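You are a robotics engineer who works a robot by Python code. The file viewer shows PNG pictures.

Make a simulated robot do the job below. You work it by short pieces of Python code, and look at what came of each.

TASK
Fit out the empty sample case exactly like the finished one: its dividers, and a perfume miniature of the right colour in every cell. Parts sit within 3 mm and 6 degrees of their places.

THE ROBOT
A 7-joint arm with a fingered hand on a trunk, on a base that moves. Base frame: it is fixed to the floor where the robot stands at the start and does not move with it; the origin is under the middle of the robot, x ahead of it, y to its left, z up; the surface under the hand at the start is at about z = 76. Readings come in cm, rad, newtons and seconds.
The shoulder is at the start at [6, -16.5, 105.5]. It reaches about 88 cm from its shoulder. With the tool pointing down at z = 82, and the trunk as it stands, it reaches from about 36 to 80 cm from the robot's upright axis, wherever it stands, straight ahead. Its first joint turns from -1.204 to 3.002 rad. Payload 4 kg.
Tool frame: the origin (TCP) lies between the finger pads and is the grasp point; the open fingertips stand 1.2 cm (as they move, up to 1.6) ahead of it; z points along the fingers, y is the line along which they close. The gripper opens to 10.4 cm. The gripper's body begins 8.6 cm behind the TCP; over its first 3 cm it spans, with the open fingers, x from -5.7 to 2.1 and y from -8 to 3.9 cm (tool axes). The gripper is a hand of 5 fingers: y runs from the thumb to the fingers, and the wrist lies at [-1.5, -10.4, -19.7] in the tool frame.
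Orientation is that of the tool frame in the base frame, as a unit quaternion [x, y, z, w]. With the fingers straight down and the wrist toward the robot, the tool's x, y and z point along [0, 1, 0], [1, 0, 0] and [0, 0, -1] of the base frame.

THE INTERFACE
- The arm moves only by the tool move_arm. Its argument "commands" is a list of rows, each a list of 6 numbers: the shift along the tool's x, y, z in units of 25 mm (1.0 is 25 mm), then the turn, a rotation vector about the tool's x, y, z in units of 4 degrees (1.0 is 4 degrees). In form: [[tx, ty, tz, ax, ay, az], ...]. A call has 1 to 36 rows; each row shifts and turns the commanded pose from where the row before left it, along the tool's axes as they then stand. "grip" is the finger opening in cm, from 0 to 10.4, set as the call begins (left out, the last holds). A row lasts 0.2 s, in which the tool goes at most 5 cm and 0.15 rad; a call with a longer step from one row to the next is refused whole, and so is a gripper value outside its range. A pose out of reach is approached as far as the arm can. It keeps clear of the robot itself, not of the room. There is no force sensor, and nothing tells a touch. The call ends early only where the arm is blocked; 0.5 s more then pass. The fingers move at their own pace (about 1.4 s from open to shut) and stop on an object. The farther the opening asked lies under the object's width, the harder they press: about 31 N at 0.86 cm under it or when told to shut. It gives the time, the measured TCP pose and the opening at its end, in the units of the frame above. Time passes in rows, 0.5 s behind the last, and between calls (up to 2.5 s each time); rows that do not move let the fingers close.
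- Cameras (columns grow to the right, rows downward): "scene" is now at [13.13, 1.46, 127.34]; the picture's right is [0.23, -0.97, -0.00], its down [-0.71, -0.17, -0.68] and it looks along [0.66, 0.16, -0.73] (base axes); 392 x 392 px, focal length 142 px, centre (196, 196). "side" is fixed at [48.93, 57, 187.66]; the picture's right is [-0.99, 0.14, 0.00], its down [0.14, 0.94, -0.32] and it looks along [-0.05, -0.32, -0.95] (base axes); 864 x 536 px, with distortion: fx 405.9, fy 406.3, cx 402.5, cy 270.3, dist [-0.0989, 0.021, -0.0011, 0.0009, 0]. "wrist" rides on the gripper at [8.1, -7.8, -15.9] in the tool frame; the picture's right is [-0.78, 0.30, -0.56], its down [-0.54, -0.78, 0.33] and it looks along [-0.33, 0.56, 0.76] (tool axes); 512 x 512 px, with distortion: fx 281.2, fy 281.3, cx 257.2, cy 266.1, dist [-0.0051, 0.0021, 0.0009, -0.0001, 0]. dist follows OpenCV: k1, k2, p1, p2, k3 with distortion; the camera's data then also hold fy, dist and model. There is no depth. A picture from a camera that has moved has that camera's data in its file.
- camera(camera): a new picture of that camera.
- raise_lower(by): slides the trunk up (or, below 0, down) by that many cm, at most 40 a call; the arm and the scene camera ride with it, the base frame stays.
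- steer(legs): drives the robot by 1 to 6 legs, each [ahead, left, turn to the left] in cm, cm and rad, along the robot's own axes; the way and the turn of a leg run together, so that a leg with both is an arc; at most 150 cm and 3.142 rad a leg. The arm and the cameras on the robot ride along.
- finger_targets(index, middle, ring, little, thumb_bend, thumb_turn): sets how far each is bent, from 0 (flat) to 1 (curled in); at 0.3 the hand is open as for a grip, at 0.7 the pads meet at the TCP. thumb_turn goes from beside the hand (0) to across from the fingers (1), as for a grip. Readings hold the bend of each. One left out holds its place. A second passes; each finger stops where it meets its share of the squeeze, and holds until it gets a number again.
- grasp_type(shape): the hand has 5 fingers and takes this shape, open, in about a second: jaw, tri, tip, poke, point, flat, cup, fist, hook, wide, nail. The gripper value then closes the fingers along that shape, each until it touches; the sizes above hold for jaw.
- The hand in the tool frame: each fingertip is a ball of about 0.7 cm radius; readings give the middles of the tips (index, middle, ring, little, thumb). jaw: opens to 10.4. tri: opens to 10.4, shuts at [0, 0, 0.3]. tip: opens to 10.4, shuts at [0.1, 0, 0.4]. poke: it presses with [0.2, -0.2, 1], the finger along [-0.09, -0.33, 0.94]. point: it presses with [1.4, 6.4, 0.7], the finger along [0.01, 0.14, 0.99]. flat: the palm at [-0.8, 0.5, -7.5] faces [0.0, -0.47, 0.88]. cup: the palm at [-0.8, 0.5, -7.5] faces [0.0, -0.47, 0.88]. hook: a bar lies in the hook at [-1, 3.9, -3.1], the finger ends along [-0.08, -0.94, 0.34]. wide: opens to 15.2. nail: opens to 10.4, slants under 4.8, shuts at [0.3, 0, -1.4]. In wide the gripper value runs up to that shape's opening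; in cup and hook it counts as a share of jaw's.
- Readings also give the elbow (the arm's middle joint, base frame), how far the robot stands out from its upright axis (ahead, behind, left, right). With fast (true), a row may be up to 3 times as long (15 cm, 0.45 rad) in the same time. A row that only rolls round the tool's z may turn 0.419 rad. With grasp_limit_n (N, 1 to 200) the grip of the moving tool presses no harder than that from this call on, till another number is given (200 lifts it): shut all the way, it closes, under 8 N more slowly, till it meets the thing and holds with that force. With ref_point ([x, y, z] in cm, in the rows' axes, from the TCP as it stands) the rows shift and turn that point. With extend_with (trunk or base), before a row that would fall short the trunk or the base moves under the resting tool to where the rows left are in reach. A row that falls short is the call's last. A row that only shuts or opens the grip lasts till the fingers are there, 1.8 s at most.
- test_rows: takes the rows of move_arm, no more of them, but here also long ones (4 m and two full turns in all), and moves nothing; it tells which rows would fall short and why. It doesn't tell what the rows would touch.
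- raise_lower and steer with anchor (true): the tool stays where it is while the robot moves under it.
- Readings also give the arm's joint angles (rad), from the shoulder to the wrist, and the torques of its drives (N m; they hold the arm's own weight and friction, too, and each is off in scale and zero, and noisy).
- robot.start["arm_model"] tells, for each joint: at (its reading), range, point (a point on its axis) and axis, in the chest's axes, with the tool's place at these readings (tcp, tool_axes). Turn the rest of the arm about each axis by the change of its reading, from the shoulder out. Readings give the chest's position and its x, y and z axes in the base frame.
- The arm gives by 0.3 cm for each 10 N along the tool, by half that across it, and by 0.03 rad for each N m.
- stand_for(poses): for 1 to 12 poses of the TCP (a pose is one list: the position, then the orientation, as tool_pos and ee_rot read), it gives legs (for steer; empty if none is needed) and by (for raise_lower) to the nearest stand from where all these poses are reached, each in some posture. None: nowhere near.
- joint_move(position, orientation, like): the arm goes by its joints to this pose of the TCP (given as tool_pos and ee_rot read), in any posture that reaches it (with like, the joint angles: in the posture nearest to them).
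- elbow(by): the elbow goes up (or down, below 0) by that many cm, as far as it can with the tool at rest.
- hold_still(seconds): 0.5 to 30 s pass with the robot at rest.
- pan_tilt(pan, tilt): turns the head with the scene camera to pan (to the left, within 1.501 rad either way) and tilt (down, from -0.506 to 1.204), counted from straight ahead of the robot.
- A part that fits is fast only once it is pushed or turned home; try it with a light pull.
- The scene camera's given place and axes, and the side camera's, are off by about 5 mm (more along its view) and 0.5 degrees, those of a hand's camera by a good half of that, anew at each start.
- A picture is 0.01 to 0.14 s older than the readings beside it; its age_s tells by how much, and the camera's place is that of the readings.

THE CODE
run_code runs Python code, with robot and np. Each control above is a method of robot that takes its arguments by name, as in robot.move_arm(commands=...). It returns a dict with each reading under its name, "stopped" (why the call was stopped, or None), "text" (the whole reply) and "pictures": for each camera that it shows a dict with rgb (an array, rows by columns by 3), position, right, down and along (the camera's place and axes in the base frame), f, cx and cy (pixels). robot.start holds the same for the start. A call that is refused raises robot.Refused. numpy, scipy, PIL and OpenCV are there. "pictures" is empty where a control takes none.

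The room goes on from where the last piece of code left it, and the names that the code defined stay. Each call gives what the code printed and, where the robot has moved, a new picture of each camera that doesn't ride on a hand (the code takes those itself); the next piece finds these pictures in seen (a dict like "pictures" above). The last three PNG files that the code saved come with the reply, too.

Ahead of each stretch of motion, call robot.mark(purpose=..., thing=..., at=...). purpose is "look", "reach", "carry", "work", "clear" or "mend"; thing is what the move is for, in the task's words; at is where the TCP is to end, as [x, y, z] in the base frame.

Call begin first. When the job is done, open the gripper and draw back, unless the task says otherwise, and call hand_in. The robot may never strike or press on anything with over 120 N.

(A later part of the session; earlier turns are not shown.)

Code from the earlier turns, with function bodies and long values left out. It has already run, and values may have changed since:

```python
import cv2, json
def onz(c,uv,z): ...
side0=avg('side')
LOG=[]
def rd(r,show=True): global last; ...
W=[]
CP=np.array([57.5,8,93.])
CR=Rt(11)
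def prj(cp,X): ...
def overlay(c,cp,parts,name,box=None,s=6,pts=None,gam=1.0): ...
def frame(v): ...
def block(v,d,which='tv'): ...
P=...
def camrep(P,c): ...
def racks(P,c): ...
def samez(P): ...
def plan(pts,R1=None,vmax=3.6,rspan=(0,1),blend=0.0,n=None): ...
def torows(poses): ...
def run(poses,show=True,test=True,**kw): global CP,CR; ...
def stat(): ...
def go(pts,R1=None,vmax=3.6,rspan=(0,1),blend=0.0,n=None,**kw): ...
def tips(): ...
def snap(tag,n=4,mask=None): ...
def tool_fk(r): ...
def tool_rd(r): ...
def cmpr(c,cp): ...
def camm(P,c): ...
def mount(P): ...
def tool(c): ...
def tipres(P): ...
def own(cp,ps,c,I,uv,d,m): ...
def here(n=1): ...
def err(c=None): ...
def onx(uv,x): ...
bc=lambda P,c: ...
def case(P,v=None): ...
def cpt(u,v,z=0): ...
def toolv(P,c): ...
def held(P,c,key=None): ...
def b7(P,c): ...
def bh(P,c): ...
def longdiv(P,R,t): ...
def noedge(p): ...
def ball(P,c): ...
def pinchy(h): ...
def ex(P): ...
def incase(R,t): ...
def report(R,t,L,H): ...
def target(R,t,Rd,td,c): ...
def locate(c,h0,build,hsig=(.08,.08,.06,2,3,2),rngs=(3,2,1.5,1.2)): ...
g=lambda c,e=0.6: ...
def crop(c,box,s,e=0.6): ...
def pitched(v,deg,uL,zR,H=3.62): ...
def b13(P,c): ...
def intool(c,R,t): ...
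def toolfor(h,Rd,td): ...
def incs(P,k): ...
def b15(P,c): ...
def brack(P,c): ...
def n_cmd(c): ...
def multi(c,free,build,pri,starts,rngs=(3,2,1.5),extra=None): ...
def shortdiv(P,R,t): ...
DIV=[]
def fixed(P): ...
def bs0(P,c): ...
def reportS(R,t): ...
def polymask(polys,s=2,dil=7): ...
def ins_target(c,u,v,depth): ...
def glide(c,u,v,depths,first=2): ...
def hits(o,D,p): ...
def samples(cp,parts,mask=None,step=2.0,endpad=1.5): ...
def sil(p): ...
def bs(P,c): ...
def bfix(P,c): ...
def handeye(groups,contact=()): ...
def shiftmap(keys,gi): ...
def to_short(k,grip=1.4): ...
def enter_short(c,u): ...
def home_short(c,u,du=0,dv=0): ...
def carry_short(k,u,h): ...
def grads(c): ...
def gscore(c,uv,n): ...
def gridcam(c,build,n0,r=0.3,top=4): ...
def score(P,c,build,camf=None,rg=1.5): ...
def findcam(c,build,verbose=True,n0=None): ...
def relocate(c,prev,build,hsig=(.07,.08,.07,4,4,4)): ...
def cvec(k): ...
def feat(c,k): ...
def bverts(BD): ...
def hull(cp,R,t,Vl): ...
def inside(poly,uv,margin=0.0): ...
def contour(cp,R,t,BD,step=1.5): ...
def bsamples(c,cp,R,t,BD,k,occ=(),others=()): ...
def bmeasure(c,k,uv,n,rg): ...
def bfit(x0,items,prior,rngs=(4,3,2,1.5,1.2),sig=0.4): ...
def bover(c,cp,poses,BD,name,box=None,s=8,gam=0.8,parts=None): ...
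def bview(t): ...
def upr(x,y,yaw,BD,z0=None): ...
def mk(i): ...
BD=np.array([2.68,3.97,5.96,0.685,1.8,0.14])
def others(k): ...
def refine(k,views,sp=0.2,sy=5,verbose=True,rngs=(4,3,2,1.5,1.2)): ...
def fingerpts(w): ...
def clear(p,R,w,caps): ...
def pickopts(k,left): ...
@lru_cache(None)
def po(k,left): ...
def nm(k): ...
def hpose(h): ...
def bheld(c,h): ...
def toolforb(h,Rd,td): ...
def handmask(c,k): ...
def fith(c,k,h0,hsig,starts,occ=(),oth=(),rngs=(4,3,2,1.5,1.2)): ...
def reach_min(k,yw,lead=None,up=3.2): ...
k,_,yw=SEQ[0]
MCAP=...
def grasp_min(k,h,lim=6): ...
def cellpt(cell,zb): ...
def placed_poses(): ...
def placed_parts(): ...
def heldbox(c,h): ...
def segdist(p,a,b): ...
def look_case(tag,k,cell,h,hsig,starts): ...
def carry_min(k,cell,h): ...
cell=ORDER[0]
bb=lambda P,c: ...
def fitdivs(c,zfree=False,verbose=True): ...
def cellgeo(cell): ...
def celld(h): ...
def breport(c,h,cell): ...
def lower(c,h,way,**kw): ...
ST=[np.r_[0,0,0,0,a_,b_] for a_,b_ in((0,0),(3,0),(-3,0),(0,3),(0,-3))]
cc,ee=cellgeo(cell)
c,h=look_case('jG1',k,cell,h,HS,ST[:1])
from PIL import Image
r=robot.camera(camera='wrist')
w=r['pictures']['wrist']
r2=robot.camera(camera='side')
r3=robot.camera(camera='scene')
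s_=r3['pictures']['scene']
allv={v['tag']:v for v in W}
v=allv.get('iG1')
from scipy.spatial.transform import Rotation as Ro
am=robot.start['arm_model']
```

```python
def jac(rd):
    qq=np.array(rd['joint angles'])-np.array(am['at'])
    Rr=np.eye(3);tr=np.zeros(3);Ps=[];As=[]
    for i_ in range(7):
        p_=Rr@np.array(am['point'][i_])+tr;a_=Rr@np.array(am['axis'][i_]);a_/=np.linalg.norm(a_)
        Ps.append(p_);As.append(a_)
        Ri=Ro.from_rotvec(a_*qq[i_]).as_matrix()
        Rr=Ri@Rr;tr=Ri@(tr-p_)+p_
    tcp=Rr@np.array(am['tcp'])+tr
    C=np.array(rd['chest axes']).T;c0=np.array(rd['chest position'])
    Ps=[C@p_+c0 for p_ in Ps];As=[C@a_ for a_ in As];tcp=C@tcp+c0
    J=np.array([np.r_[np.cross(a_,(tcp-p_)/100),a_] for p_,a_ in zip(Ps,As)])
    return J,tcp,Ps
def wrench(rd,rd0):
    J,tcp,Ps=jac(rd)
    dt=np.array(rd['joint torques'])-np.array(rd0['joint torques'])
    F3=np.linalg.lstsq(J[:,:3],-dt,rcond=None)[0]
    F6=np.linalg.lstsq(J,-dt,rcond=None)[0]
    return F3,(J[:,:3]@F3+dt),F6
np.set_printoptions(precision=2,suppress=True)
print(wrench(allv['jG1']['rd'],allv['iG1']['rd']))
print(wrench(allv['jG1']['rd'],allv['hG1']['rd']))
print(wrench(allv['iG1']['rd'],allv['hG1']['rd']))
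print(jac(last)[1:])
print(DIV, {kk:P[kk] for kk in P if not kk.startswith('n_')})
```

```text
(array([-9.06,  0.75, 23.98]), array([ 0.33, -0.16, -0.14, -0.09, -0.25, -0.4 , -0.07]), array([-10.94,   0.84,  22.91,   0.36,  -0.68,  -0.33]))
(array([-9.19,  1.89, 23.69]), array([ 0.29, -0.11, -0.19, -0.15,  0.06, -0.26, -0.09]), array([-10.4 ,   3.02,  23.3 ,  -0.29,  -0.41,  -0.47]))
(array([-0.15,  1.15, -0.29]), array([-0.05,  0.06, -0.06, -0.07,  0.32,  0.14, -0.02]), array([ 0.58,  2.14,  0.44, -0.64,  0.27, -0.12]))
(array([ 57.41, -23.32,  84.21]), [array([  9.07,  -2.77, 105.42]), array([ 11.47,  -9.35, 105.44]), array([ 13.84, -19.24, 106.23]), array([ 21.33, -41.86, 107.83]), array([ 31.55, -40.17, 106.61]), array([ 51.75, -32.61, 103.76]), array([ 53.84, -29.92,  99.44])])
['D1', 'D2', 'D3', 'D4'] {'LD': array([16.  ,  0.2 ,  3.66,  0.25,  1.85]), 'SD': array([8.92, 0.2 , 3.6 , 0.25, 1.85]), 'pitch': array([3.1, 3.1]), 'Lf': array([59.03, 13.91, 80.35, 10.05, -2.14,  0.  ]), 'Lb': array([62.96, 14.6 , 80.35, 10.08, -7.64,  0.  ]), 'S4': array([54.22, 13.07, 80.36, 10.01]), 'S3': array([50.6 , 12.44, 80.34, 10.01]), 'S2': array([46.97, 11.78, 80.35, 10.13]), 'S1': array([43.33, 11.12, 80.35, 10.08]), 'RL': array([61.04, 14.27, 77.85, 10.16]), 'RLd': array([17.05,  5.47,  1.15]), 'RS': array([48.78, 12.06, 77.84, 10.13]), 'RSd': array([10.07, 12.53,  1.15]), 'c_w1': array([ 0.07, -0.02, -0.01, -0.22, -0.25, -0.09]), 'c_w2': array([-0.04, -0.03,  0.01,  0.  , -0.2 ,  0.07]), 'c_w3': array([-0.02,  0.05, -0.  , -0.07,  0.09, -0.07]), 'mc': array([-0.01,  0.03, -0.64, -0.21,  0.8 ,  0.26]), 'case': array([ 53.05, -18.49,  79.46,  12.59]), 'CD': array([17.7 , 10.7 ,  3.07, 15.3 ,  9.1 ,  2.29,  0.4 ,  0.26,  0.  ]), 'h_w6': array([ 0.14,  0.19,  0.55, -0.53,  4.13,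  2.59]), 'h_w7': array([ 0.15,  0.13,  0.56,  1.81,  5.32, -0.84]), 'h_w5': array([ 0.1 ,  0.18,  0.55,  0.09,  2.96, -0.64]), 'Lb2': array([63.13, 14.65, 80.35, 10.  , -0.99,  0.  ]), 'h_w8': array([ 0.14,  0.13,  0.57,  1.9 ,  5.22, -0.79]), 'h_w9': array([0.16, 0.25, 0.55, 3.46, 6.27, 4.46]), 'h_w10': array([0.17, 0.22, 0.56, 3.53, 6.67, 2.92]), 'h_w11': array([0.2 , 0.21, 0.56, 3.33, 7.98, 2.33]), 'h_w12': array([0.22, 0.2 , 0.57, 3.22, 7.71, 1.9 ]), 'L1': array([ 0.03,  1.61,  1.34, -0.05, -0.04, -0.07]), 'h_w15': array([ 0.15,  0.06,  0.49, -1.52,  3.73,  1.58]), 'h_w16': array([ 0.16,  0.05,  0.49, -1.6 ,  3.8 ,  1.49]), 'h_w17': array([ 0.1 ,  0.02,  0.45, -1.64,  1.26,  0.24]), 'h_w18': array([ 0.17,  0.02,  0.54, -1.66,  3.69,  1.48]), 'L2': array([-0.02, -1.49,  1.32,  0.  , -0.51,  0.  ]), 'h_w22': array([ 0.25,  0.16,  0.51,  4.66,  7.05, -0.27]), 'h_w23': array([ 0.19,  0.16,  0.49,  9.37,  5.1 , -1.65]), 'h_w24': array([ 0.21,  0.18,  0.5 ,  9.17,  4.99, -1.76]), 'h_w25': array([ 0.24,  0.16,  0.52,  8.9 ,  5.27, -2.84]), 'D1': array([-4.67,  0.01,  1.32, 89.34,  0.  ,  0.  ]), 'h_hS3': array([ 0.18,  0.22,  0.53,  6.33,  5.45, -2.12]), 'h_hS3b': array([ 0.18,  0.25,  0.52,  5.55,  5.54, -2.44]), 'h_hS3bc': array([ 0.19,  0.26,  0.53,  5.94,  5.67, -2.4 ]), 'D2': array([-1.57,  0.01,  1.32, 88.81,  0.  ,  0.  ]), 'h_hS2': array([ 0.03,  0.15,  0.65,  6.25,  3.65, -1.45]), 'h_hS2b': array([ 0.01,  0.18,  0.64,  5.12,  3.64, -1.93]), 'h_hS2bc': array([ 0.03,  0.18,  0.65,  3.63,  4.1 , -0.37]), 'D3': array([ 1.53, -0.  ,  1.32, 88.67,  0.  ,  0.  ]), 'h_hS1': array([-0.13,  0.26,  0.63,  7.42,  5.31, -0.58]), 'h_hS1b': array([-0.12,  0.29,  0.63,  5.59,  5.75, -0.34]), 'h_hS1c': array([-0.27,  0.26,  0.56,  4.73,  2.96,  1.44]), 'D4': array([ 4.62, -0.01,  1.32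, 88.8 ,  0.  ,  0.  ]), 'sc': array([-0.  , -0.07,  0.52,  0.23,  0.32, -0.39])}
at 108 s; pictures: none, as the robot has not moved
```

```python
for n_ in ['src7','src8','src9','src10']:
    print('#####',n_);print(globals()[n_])
fc=onz(side0,(357,447),80) if True else None
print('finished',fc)
for v in W:
    o,R=camm(P,v);pc_=(np.array(fc).ravel()-o)@R
    if pc_[2]>5:
        uv_=pc_[:2]/pc_[2]*281+[257,266]
        if (uv_>-20).all() and (uv_<532).all(): print(v['tag'],uv_,pc_[2])
```

```text
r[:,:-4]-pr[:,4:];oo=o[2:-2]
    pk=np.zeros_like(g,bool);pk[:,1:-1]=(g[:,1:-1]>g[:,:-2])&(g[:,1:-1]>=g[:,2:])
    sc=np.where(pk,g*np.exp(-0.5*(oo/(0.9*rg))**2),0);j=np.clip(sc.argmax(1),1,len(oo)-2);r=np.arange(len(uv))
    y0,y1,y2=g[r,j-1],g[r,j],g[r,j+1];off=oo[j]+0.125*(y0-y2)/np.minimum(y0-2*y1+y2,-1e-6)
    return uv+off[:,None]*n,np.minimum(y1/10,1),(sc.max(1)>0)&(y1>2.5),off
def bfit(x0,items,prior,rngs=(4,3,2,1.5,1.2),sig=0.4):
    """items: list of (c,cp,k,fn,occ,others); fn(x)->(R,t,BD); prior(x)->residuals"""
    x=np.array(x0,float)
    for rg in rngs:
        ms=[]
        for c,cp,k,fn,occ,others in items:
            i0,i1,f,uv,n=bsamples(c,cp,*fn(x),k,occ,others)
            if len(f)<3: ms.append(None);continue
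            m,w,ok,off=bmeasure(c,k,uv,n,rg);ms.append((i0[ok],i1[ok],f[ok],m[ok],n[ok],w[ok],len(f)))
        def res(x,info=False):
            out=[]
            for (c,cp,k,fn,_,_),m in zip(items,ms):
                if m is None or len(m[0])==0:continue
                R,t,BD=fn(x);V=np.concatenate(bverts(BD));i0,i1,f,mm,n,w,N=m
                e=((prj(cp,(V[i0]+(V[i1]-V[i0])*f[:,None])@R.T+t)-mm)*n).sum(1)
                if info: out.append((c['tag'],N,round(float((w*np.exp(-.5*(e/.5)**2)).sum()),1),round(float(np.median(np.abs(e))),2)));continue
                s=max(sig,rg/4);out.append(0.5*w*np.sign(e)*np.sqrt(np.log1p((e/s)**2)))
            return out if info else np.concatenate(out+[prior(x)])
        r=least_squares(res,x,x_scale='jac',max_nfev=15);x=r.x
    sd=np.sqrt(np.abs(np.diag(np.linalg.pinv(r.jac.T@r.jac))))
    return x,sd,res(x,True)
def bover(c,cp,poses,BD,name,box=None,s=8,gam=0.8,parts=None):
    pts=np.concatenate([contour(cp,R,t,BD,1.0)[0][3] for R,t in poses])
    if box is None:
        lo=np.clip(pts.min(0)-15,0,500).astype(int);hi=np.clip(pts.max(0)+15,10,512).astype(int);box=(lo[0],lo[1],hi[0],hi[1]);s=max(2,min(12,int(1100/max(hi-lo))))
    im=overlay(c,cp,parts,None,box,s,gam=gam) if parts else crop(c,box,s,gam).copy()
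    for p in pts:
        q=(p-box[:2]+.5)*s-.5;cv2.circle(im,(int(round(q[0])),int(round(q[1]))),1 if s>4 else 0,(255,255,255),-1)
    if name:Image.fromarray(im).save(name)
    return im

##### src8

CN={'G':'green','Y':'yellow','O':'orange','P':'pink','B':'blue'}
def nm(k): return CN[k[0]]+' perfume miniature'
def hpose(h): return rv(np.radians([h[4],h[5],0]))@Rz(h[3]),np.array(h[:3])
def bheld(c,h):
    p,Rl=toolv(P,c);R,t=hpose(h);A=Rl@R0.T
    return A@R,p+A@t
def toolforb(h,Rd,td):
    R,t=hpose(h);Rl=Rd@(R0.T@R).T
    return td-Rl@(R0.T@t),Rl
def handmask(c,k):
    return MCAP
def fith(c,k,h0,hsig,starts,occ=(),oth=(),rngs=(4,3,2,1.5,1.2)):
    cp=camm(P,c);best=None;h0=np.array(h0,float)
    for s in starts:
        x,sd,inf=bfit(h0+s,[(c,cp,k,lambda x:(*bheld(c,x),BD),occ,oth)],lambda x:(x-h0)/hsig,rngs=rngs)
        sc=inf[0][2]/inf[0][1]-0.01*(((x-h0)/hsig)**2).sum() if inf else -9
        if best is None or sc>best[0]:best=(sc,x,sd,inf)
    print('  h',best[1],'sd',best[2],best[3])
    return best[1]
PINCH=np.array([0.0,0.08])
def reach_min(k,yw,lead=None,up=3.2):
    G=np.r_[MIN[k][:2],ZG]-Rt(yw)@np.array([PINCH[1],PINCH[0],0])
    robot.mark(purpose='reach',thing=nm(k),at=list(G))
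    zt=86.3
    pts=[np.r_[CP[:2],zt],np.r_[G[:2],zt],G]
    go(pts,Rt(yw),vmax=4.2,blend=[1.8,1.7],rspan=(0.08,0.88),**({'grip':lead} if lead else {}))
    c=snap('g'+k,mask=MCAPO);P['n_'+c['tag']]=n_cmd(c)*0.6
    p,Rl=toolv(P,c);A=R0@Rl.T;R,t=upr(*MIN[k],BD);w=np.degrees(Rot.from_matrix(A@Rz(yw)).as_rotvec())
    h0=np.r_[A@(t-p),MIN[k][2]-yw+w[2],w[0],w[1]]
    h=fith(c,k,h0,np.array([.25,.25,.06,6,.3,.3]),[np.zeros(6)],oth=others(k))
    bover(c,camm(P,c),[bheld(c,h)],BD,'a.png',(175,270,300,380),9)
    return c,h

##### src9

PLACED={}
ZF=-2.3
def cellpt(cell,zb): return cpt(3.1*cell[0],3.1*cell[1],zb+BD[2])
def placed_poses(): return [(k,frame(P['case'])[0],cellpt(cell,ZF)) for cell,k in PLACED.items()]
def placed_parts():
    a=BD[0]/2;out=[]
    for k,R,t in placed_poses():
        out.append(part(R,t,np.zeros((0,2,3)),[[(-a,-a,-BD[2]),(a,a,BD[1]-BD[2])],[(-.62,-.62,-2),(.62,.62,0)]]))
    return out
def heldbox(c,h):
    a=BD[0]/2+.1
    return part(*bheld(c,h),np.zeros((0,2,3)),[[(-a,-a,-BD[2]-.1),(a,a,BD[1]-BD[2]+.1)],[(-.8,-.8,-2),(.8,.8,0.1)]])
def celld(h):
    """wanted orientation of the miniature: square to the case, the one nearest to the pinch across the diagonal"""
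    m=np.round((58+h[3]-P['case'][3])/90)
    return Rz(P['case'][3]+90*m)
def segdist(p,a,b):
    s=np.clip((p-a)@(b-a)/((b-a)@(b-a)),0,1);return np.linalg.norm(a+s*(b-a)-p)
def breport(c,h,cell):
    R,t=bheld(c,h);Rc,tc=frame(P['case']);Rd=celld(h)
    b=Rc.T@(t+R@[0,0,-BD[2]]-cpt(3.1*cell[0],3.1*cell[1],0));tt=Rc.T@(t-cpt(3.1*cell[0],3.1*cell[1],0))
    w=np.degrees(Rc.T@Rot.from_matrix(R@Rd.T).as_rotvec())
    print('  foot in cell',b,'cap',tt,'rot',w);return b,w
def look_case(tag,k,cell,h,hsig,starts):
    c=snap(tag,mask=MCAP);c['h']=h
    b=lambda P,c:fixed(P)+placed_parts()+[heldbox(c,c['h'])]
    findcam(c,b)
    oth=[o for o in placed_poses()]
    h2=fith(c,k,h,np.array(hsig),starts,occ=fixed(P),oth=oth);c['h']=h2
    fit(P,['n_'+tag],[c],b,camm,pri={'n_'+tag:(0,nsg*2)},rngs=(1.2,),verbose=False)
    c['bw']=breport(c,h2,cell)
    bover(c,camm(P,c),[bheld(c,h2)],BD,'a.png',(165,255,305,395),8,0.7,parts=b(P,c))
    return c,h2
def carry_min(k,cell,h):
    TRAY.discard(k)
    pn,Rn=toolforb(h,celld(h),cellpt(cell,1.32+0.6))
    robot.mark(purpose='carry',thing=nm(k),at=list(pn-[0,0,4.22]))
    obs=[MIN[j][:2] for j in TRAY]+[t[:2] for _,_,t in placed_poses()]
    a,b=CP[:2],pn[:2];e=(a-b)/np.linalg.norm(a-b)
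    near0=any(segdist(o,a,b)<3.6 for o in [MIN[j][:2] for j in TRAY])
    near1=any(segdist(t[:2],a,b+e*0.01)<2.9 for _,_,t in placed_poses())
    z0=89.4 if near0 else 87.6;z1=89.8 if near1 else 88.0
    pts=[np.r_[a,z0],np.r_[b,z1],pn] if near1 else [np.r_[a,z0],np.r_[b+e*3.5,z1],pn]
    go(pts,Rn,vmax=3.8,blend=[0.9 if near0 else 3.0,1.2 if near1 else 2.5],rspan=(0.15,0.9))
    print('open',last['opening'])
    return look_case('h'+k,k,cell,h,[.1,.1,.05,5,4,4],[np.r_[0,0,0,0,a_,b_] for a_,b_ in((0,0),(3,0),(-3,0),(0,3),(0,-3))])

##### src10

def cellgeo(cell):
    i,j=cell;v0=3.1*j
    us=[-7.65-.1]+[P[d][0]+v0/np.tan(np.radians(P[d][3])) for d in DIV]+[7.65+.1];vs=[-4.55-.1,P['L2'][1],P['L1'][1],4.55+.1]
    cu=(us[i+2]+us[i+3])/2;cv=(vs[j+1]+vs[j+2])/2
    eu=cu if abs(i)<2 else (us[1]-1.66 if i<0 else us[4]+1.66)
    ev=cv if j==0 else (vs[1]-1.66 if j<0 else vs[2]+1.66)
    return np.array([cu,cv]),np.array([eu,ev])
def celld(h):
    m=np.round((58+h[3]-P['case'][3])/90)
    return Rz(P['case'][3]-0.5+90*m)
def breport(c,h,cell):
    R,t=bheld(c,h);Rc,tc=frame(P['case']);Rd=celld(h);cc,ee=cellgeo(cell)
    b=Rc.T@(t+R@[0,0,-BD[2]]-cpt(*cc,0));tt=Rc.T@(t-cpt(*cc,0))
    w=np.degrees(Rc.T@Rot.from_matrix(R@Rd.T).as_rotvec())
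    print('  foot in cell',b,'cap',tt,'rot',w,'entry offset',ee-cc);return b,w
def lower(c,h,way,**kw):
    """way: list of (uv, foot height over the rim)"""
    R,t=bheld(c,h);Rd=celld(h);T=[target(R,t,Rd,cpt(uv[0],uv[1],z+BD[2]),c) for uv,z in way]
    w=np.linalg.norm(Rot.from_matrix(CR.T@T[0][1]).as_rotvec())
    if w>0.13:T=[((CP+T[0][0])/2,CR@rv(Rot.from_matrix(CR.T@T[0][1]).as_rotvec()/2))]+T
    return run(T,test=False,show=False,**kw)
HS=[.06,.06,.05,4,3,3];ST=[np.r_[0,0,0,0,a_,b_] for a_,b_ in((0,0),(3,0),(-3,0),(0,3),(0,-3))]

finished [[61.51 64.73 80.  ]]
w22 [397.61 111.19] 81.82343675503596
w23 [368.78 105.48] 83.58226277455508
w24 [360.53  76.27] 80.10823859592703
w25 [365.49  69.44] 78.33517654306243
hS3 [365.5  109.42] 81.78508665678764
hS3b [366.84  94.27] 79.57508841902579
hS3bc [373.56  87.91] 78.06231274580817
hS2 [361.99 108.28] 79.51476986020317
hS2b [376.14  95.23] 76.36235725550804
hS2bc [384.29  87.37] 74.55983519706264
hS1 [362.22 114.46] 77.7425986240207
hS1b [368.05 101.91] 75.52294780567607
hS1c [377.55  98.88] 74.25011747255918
at 108 s; pictures: none, as the robot has not moved
```

```python
ims_=[]
for t,uv_ in [('hS1c',(377,99)),('hS2bc',(384,87)),('w25',(365,69)),('hS1',(362,114))]:
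    v=allv[t];x_,y_=uv_
    ims_.append(np.array(Image.fromarray(v['rgb'][y_-35:y_+35,x_-45:x_+45]).resize((720,560),Image.BICUBIC)))
Image.fromarray(np.vstack([np.hstack(ims_[:2]),np.hstack(ims_[2:])])).save('b.png')
c2=snap('j2G1',n=12,mask=MCAP);c2['h']=h;P['n_j2G1']=P['n_jG1'].copy()
Image.fromarray((255*(c2['rgb'][260:400,170:310]/255)**0.7).astype(np.uint8)).resize((1120,1120),Image.BICUBIC).save('c.png')
print(h, allv['iG1']['h'])
```

```text
[ -0.13   0.06   0.37 -40.45  -1.97   4.34] [ -0.1    0.09   0.38 -43.78   2.33   0.74]
at 108 s; pictures: b.png, c.png
```

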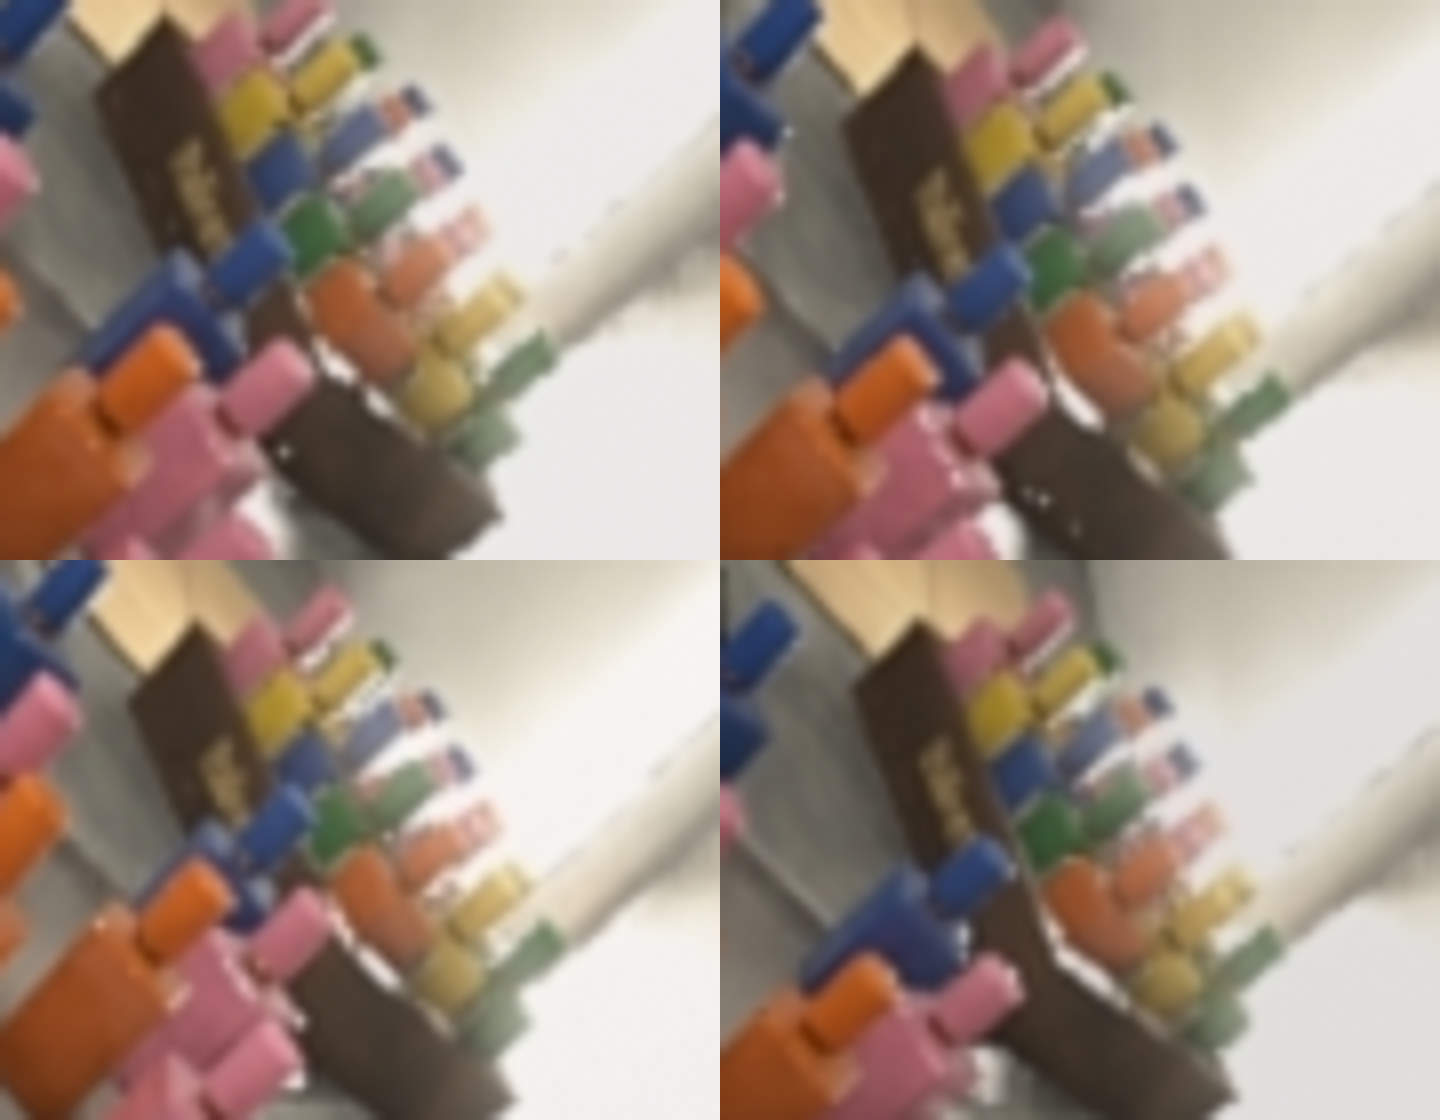

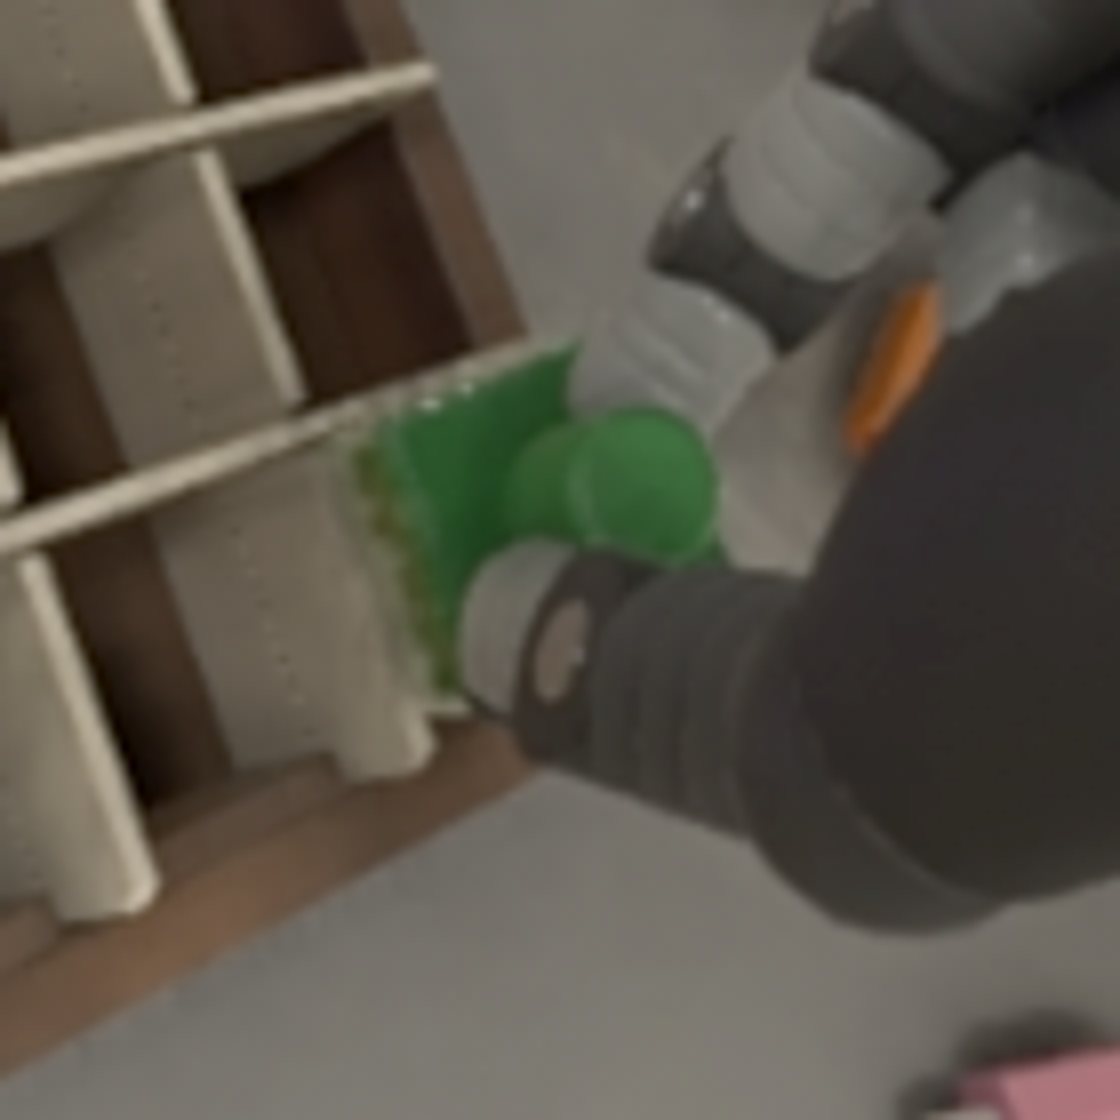

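```python
cp=camm(P,c2);Rc,tc=frame(P['case'])
ims_=[]
for zb in (-2.3,-1.7,-1.1):
    pose_=(celld(h),cpt(*cc,zb+BD[2]))
    R_,t_=pose_;a_=BD[0]/2
    im_=bover(c2,cp,[pose_],BD,None,(200,285,280,365),8,0.7)
    sq=np.array([[-a_,-a_],[a_,-a_],[a_,a_],[-a_,a_]]);sq=np.c_[sq,np.full(4,BD[1]-BD[2])]
    q_=(prj(cp,sq@R_.T+t_)-[200,285]+.5)*8-.5
    cv2.polylines(im_,[q_.astype(np.int32)],True,(255,0,0),1)
    an=np.linspace(0,6.283,30);ci=np.c_[.6*np.cos(an),.6*np.sin(an),an*0]
    q_=(prj(cp,ci@R_.T+t_)-[200,285]+.5)*8-.5
    cv2.polylines(im_,[q_.astype(np.int32)],True,(255,255,0),1)
    ims_.append(im_)
Image.fromarray(np.hstack(ims_)).save('a.png')
print(toolv(P,c2)[0], last['tool_pos'])
```

```text
[ 57.21 -23.69  83.94] [57.6, -23.58, 83.9]
at 108 s; pictures: a.png
```

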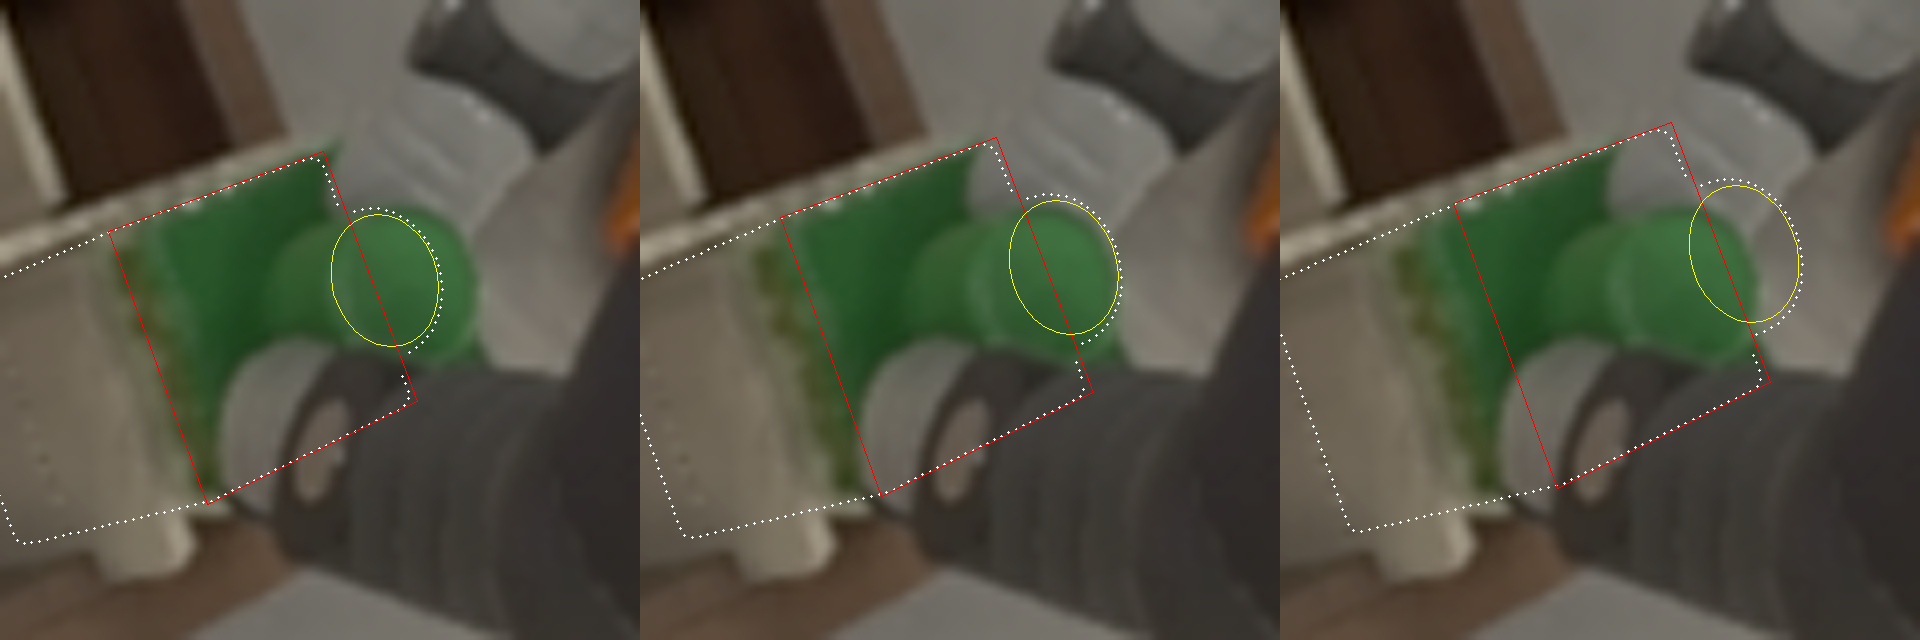

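```python
ims_=[];print(list(allv))
for t in ['w7','w9','w13','w16','w18','hS3']:
    v=allv[t];cp_=camm(P,v);q_=prj(cp_,np.array([cpt(-5.2,-2.6,-1)]))[0].astype(int)
    x_,y_=q_;print(t,q_)
    sub=v['rgb'][max(y_-50,0):y_+50,max(x_-50,0):x_+50]
    ims_.append(np.array(Image.fromarray((255*(sub/255)**0.45).astype(np.uint8)).resize((600,600),Image.BICUBIC)))
Image.fromarray(np.vstack([np.hstack(ims_[:3]),np.hstack(ims_[3:])])).save('b.png')
```

```text
['w2', 'w3', 'w4', 'w5', 'w6', 'w7', 'w8', 'w9', 'w10', 'w11', 'w12', 'w13', 'w14', 'w15', 'w16', 'w17', 'w18', 'w19', 'w20', 'w21', 'w22', 'w23', 'w24', 'w25', 'gS3', 'hS3', 'hS3b', 'hS3bc', 'gS2', 'hS2', 'hS2b', 'hS2bc', 'gS1', 'hS1', 'hS1b', 'hS1c', 'gG1', 'cG1', 'hG1', 'iG1', 'jG1']
w7 [276 312]
w9 [282 309]
w13 [511 627]
w16 [275 344]
w18 [292 339]
hS3 [226 388]
at 108 s; pictures: b.png
```

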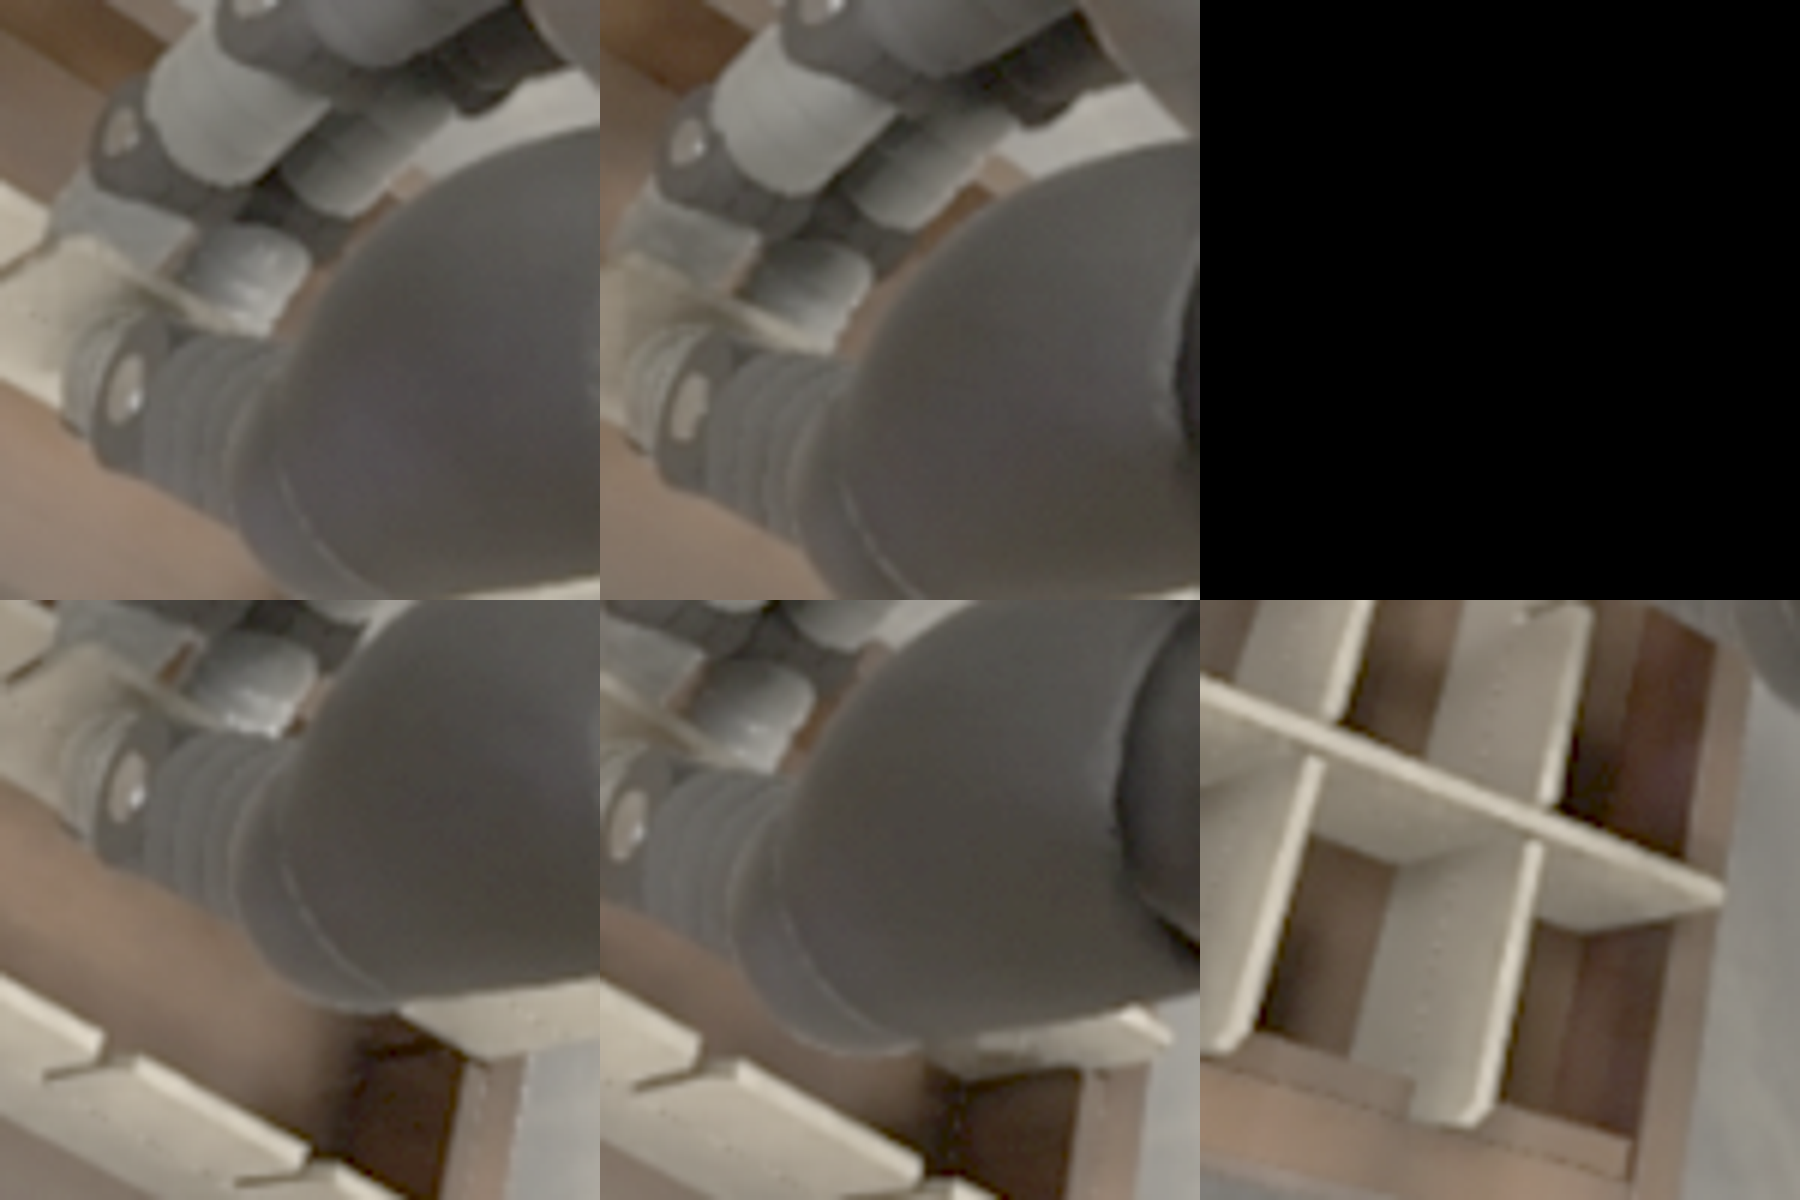

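```python
robot.mark(purpose='mend',thing=nm(k),at=list(CP+[0,0,1.35]))
run([(CP+[0,0,0.8],CR),(CP+[0,0,1.35],CR),(CP+[0,0,1.35],CR)],test=False,show=False)
print(last['tool_pos'],CP,last['opening'],last['fingertips'][0],last['fingertips'][4]);print(wrench(last,allv['iG1']['rd']))
h=allv['iG1']['h'].copy()
c,h=look_case('kG1',k,cell,h,[.15,.15,.05,4,4,4],ST)
Image.fromarray((255*(c['rgb'][260:400,170:310]/255)**0.7).astype(np.uint8)).resize((1120,1120),Image.BICUBIC).save('b.png')
```

```text
Traceback (most recent call last):
  File "code89", line 2, in <module>
    run([(CP+[0,0,0.8],CR),(CP+[0,0,1.35],CR),(CP+[0,0,1.35],CR)],test=False,show=False)
    ~~~^^^^^^^^^^^^^^^^^^^^^^^^^^^^^^^^^^^^^^^^^^^^^^^^^^^^^^^^^^^^^^^^^^^^^^^^^^^^^^^^^
TypeError: 'dict' object is not callable
at 109 s; pictures: scene, side
```

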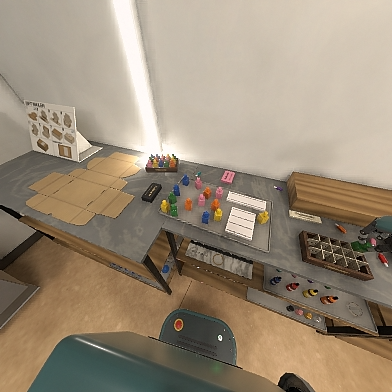

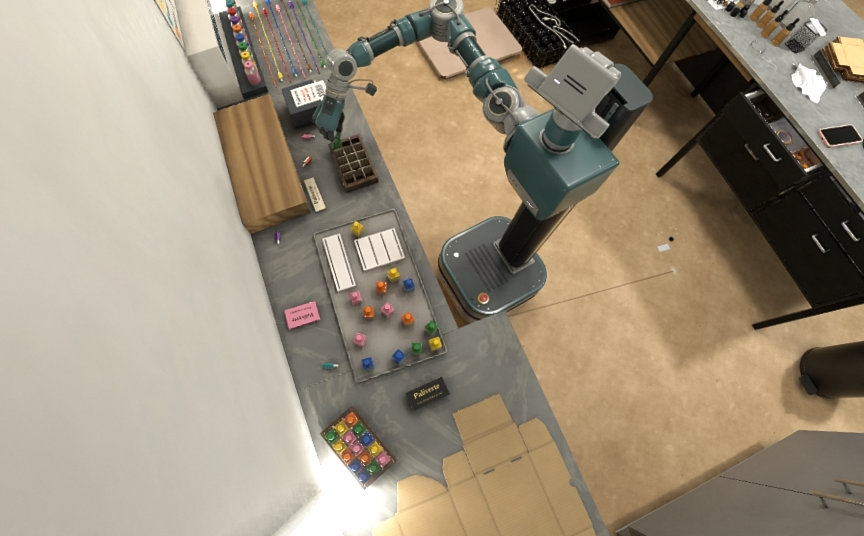

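```python
print(type(LOG[-1]),LOG[-1] is last, list(LOG[-1].keys())[-3:])
def rd(r,show=True):
    global last
    last=r;LOG.append({k_:v_ for k_,v_ in r.items() if k_!='pictures'})
    if show:print(r['text'])
    return r
CP=CP+[0,0,1.35]
rd(robot.hold_still(seconds=0.5),False)
print(last['tool_pos'],CP,last['opening'],last['fingertips'][0],last['fingertips'][4]);print(wrench(last,allv['iG1']['rd']))
h=allv['iG1']['h'].copy()
c,h=look_case('kG1',k,cell,h,[.15,.15,.05,4,4,4],ST)
Image.fromarray((255*(c['rgb'][260:400,170:310]/255)**0.7).astype(np.uint8)).resize((1120,1120),Image.BICUBIC).save('b.png')
```

```text
<class 'dict'> False ['chest position', 'chest axes', 'head pan, tilt']
[57.72, -23.72, 84.26] [ 57.62 -23.68  84.05] 0.85 [0.13, 0.6, 0.4] [0.04, -1.72, 0.4]
(array([-0.49, -0.67,  5.14]), array([ 0.19,  0.05, -0.15,  0.22, -0.32,  0.11, -0.1 ]), array([ 0.45, -1.49,  5.49,  0.37,  0.4 ,  0.22]))
  cam score 358 [-0.39 -0.05 -0.15  0.55 -0.22 -0.92] tool-cmd [-0.36 -0.1   0.29]
  h [ -0.31   0.05   0.37 -42.45   1.93   1.66] sd [0.07 0.06 0.05 2.04 2.96 3.13] [('kG1', 77, 18.7, 0.24)]
  foot in cell [-0.08  0.42 -0.72] cap [-0.01  0.39  5.24] rot [0.28 0.62 0.38] entry offset [-0.14 -0.08]
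at 110 s; pictures: scene, side, a.png, b.png
```

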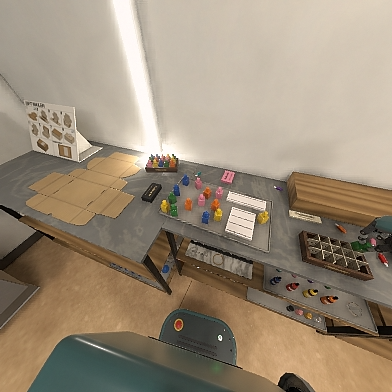

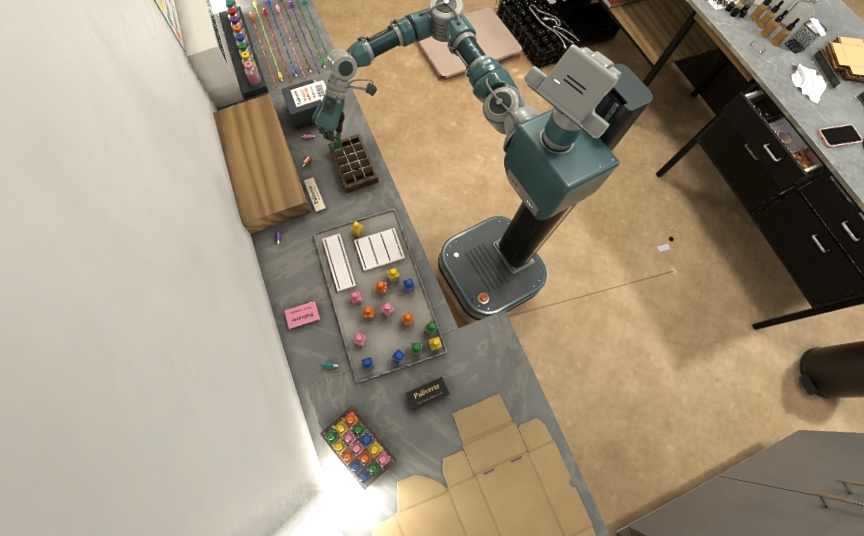

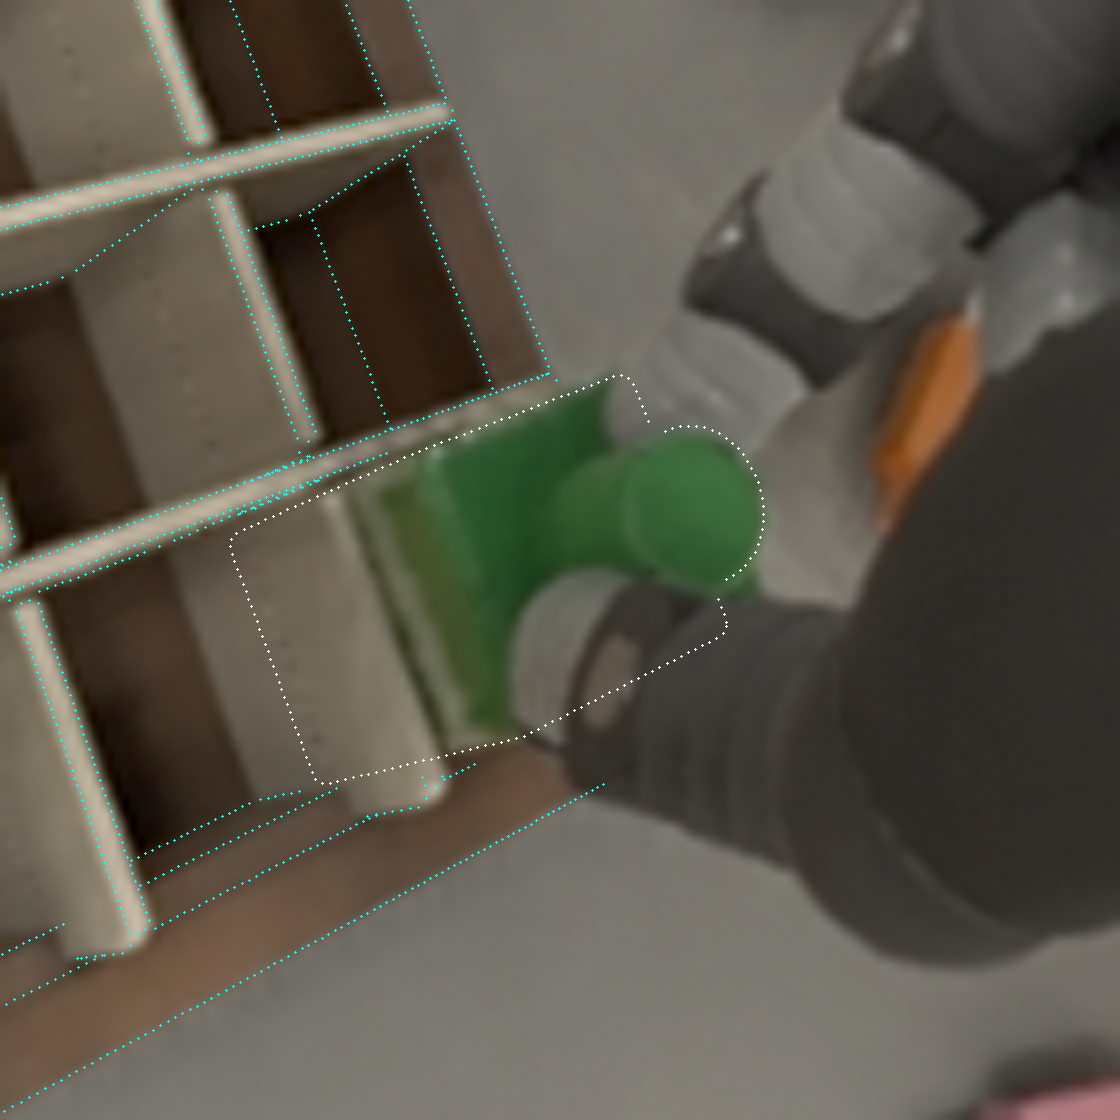

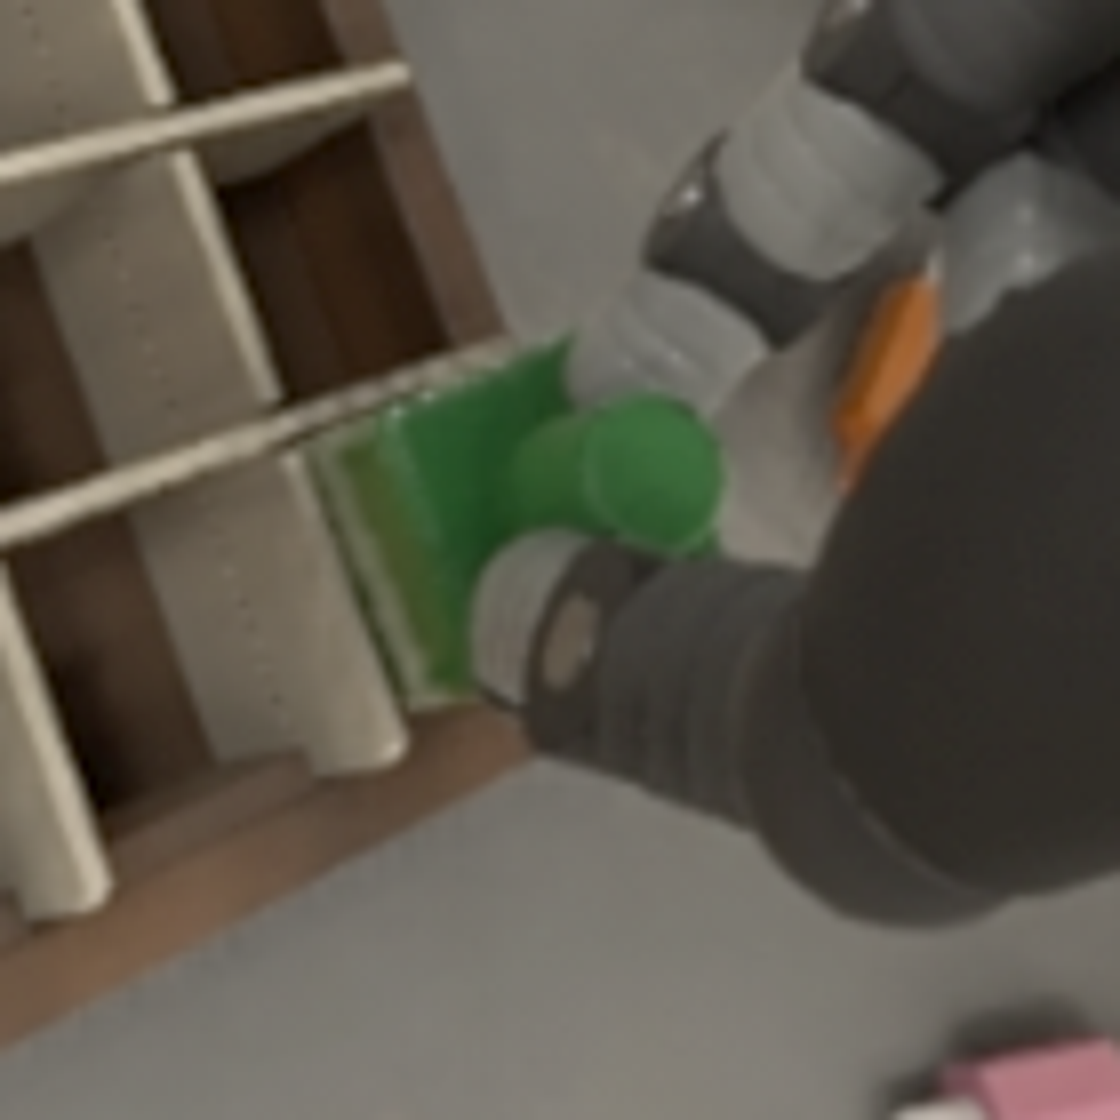

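```python
for z0 in (0.0,0.4,0.8):
  for tl in (0,-4):
    h0=np.array([-0.52,0.09,z0,-43.8,2.3+tl*0.7,0.7+tl*0.7])
    hh=fith(c,k,h0,np.array([.05,.08,.3,4,5,5]),[np.zeros(6)],occ=fixed(P),oth=[])
    breport(c,hh,cell)
def shoulder(c,hh,box=(200,285,280,365),s=12):
    R_,t_=bheld(c,hh);cp_=camm(P,c);a_=BD[0]/2
    im_=bover(c,cp_,[(R_,t_)],BD,None,box,s,0.7)
    sq=np.array([[-a_,-a_],[a_,-a_],[a_,a_],[-a_,a_]]);sq=np.c_[sq,np.full(4,BD[1]-BD[2])]
    an=np.linspace(0,6.283,30)
    for X_,col_ in((sq,(255,0,0)),(np.c_[.6*np.cos(an),.6*np.sin(an),an*0],(255,255,0)),(np.c_[.685*np.cos(an),.685*np.sin(an),an*0-1.8],(0,255,255))):
        q_=(prj(cp_,X_@R_.T+t_)-box[:2]+.5)*s-.5
        cv2.polylines(im_,[q_.astype(np.int32)],True,col_,1)
    return im_
Image.fromarray(np.hstack([shoulder(allv['iG1'],allv['iG1']['h']),shoulder(c,hh)])).save('a.png')
```

```text
h [ -0.49   0.1    0.5  -42.63   1.54  -2.21] sd [0.04 0.06 0.09 2.12 3.21 2.97] [('kG1', 49, 24.0, 0.21)]
  foot in cell [ 0.08  0.26 -0.58] cap [-0.1   0.55  5.37] rot [-2.84 -1.69  0.27] entry offset [-0.14 -0.08]
  h [ -0.49   0.1    0.47 -42.82  -1.01  -4.33] sd [0.04 0.06 0.09 2.39 2.97 2.8 ] [('kG1', 48, 23.9, 0.17)]
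  foot in cell [ 0.03 -0.08 -0.59] cap [-0.1   0.56  5.34] rot [-6.12 -1.24  0.1 ] entry offset [-0.14 -0.08]
  h [ -0.5    0.11   0.54 -42.9    2.05  -1.46] sd [0.04 0.05 0.09 2.2  3.32 3.22] [('kG1', 80, 23.1, 0.24)]
  foot in cell [ 0.06  0.37 -0.55] cap [-0.1   0.58  5.41] rot [-1.95 -1.57 -0.01] entry offset [-0.14 -0.08]
  h [ -0.5    0.11   0.51 -43.28  -0.42  -3.81] sd [0.04 0.05 0.09 2.44 2.99 2.8 ] [('kG1', 48, 23.3, 0.21)]
  foot in cell [ 0.04  0.02 -0.56] cap [-0.1   0.58  5.38] rot [-5.33 -1.35 -0.36] entry offset [-0.14 -0.08]
  h [ -0.51   0.13   0.6  -42.48   2.76  -0.29] sd [0.04 0.05 0.1  2.07 3.47 3.42] [('kG1', 90, 22.5, 0.25)]
  foot in cell [ 0.05  0.54 -0.5 ] cap [-0.09  0.6   5.46] rot [-0.6 -1.3  0.4] entry offset [-0.14 -0.08]
  h [ -0.52   0.13   0.55 -42.6    0.19  -3.37] sd [0.04 0.06 0.09 2.21 3.17 2.97] [('kG1', 47, 23.2, 0.23)]
  foot in cell [ 0.06  0.12 -0.53] cap [-0.1   0.6   5.41] rot [-4.61 -1.47  0.31] entry offset [-0.14 -0.08]
at 110 s; pictures: a.png
```

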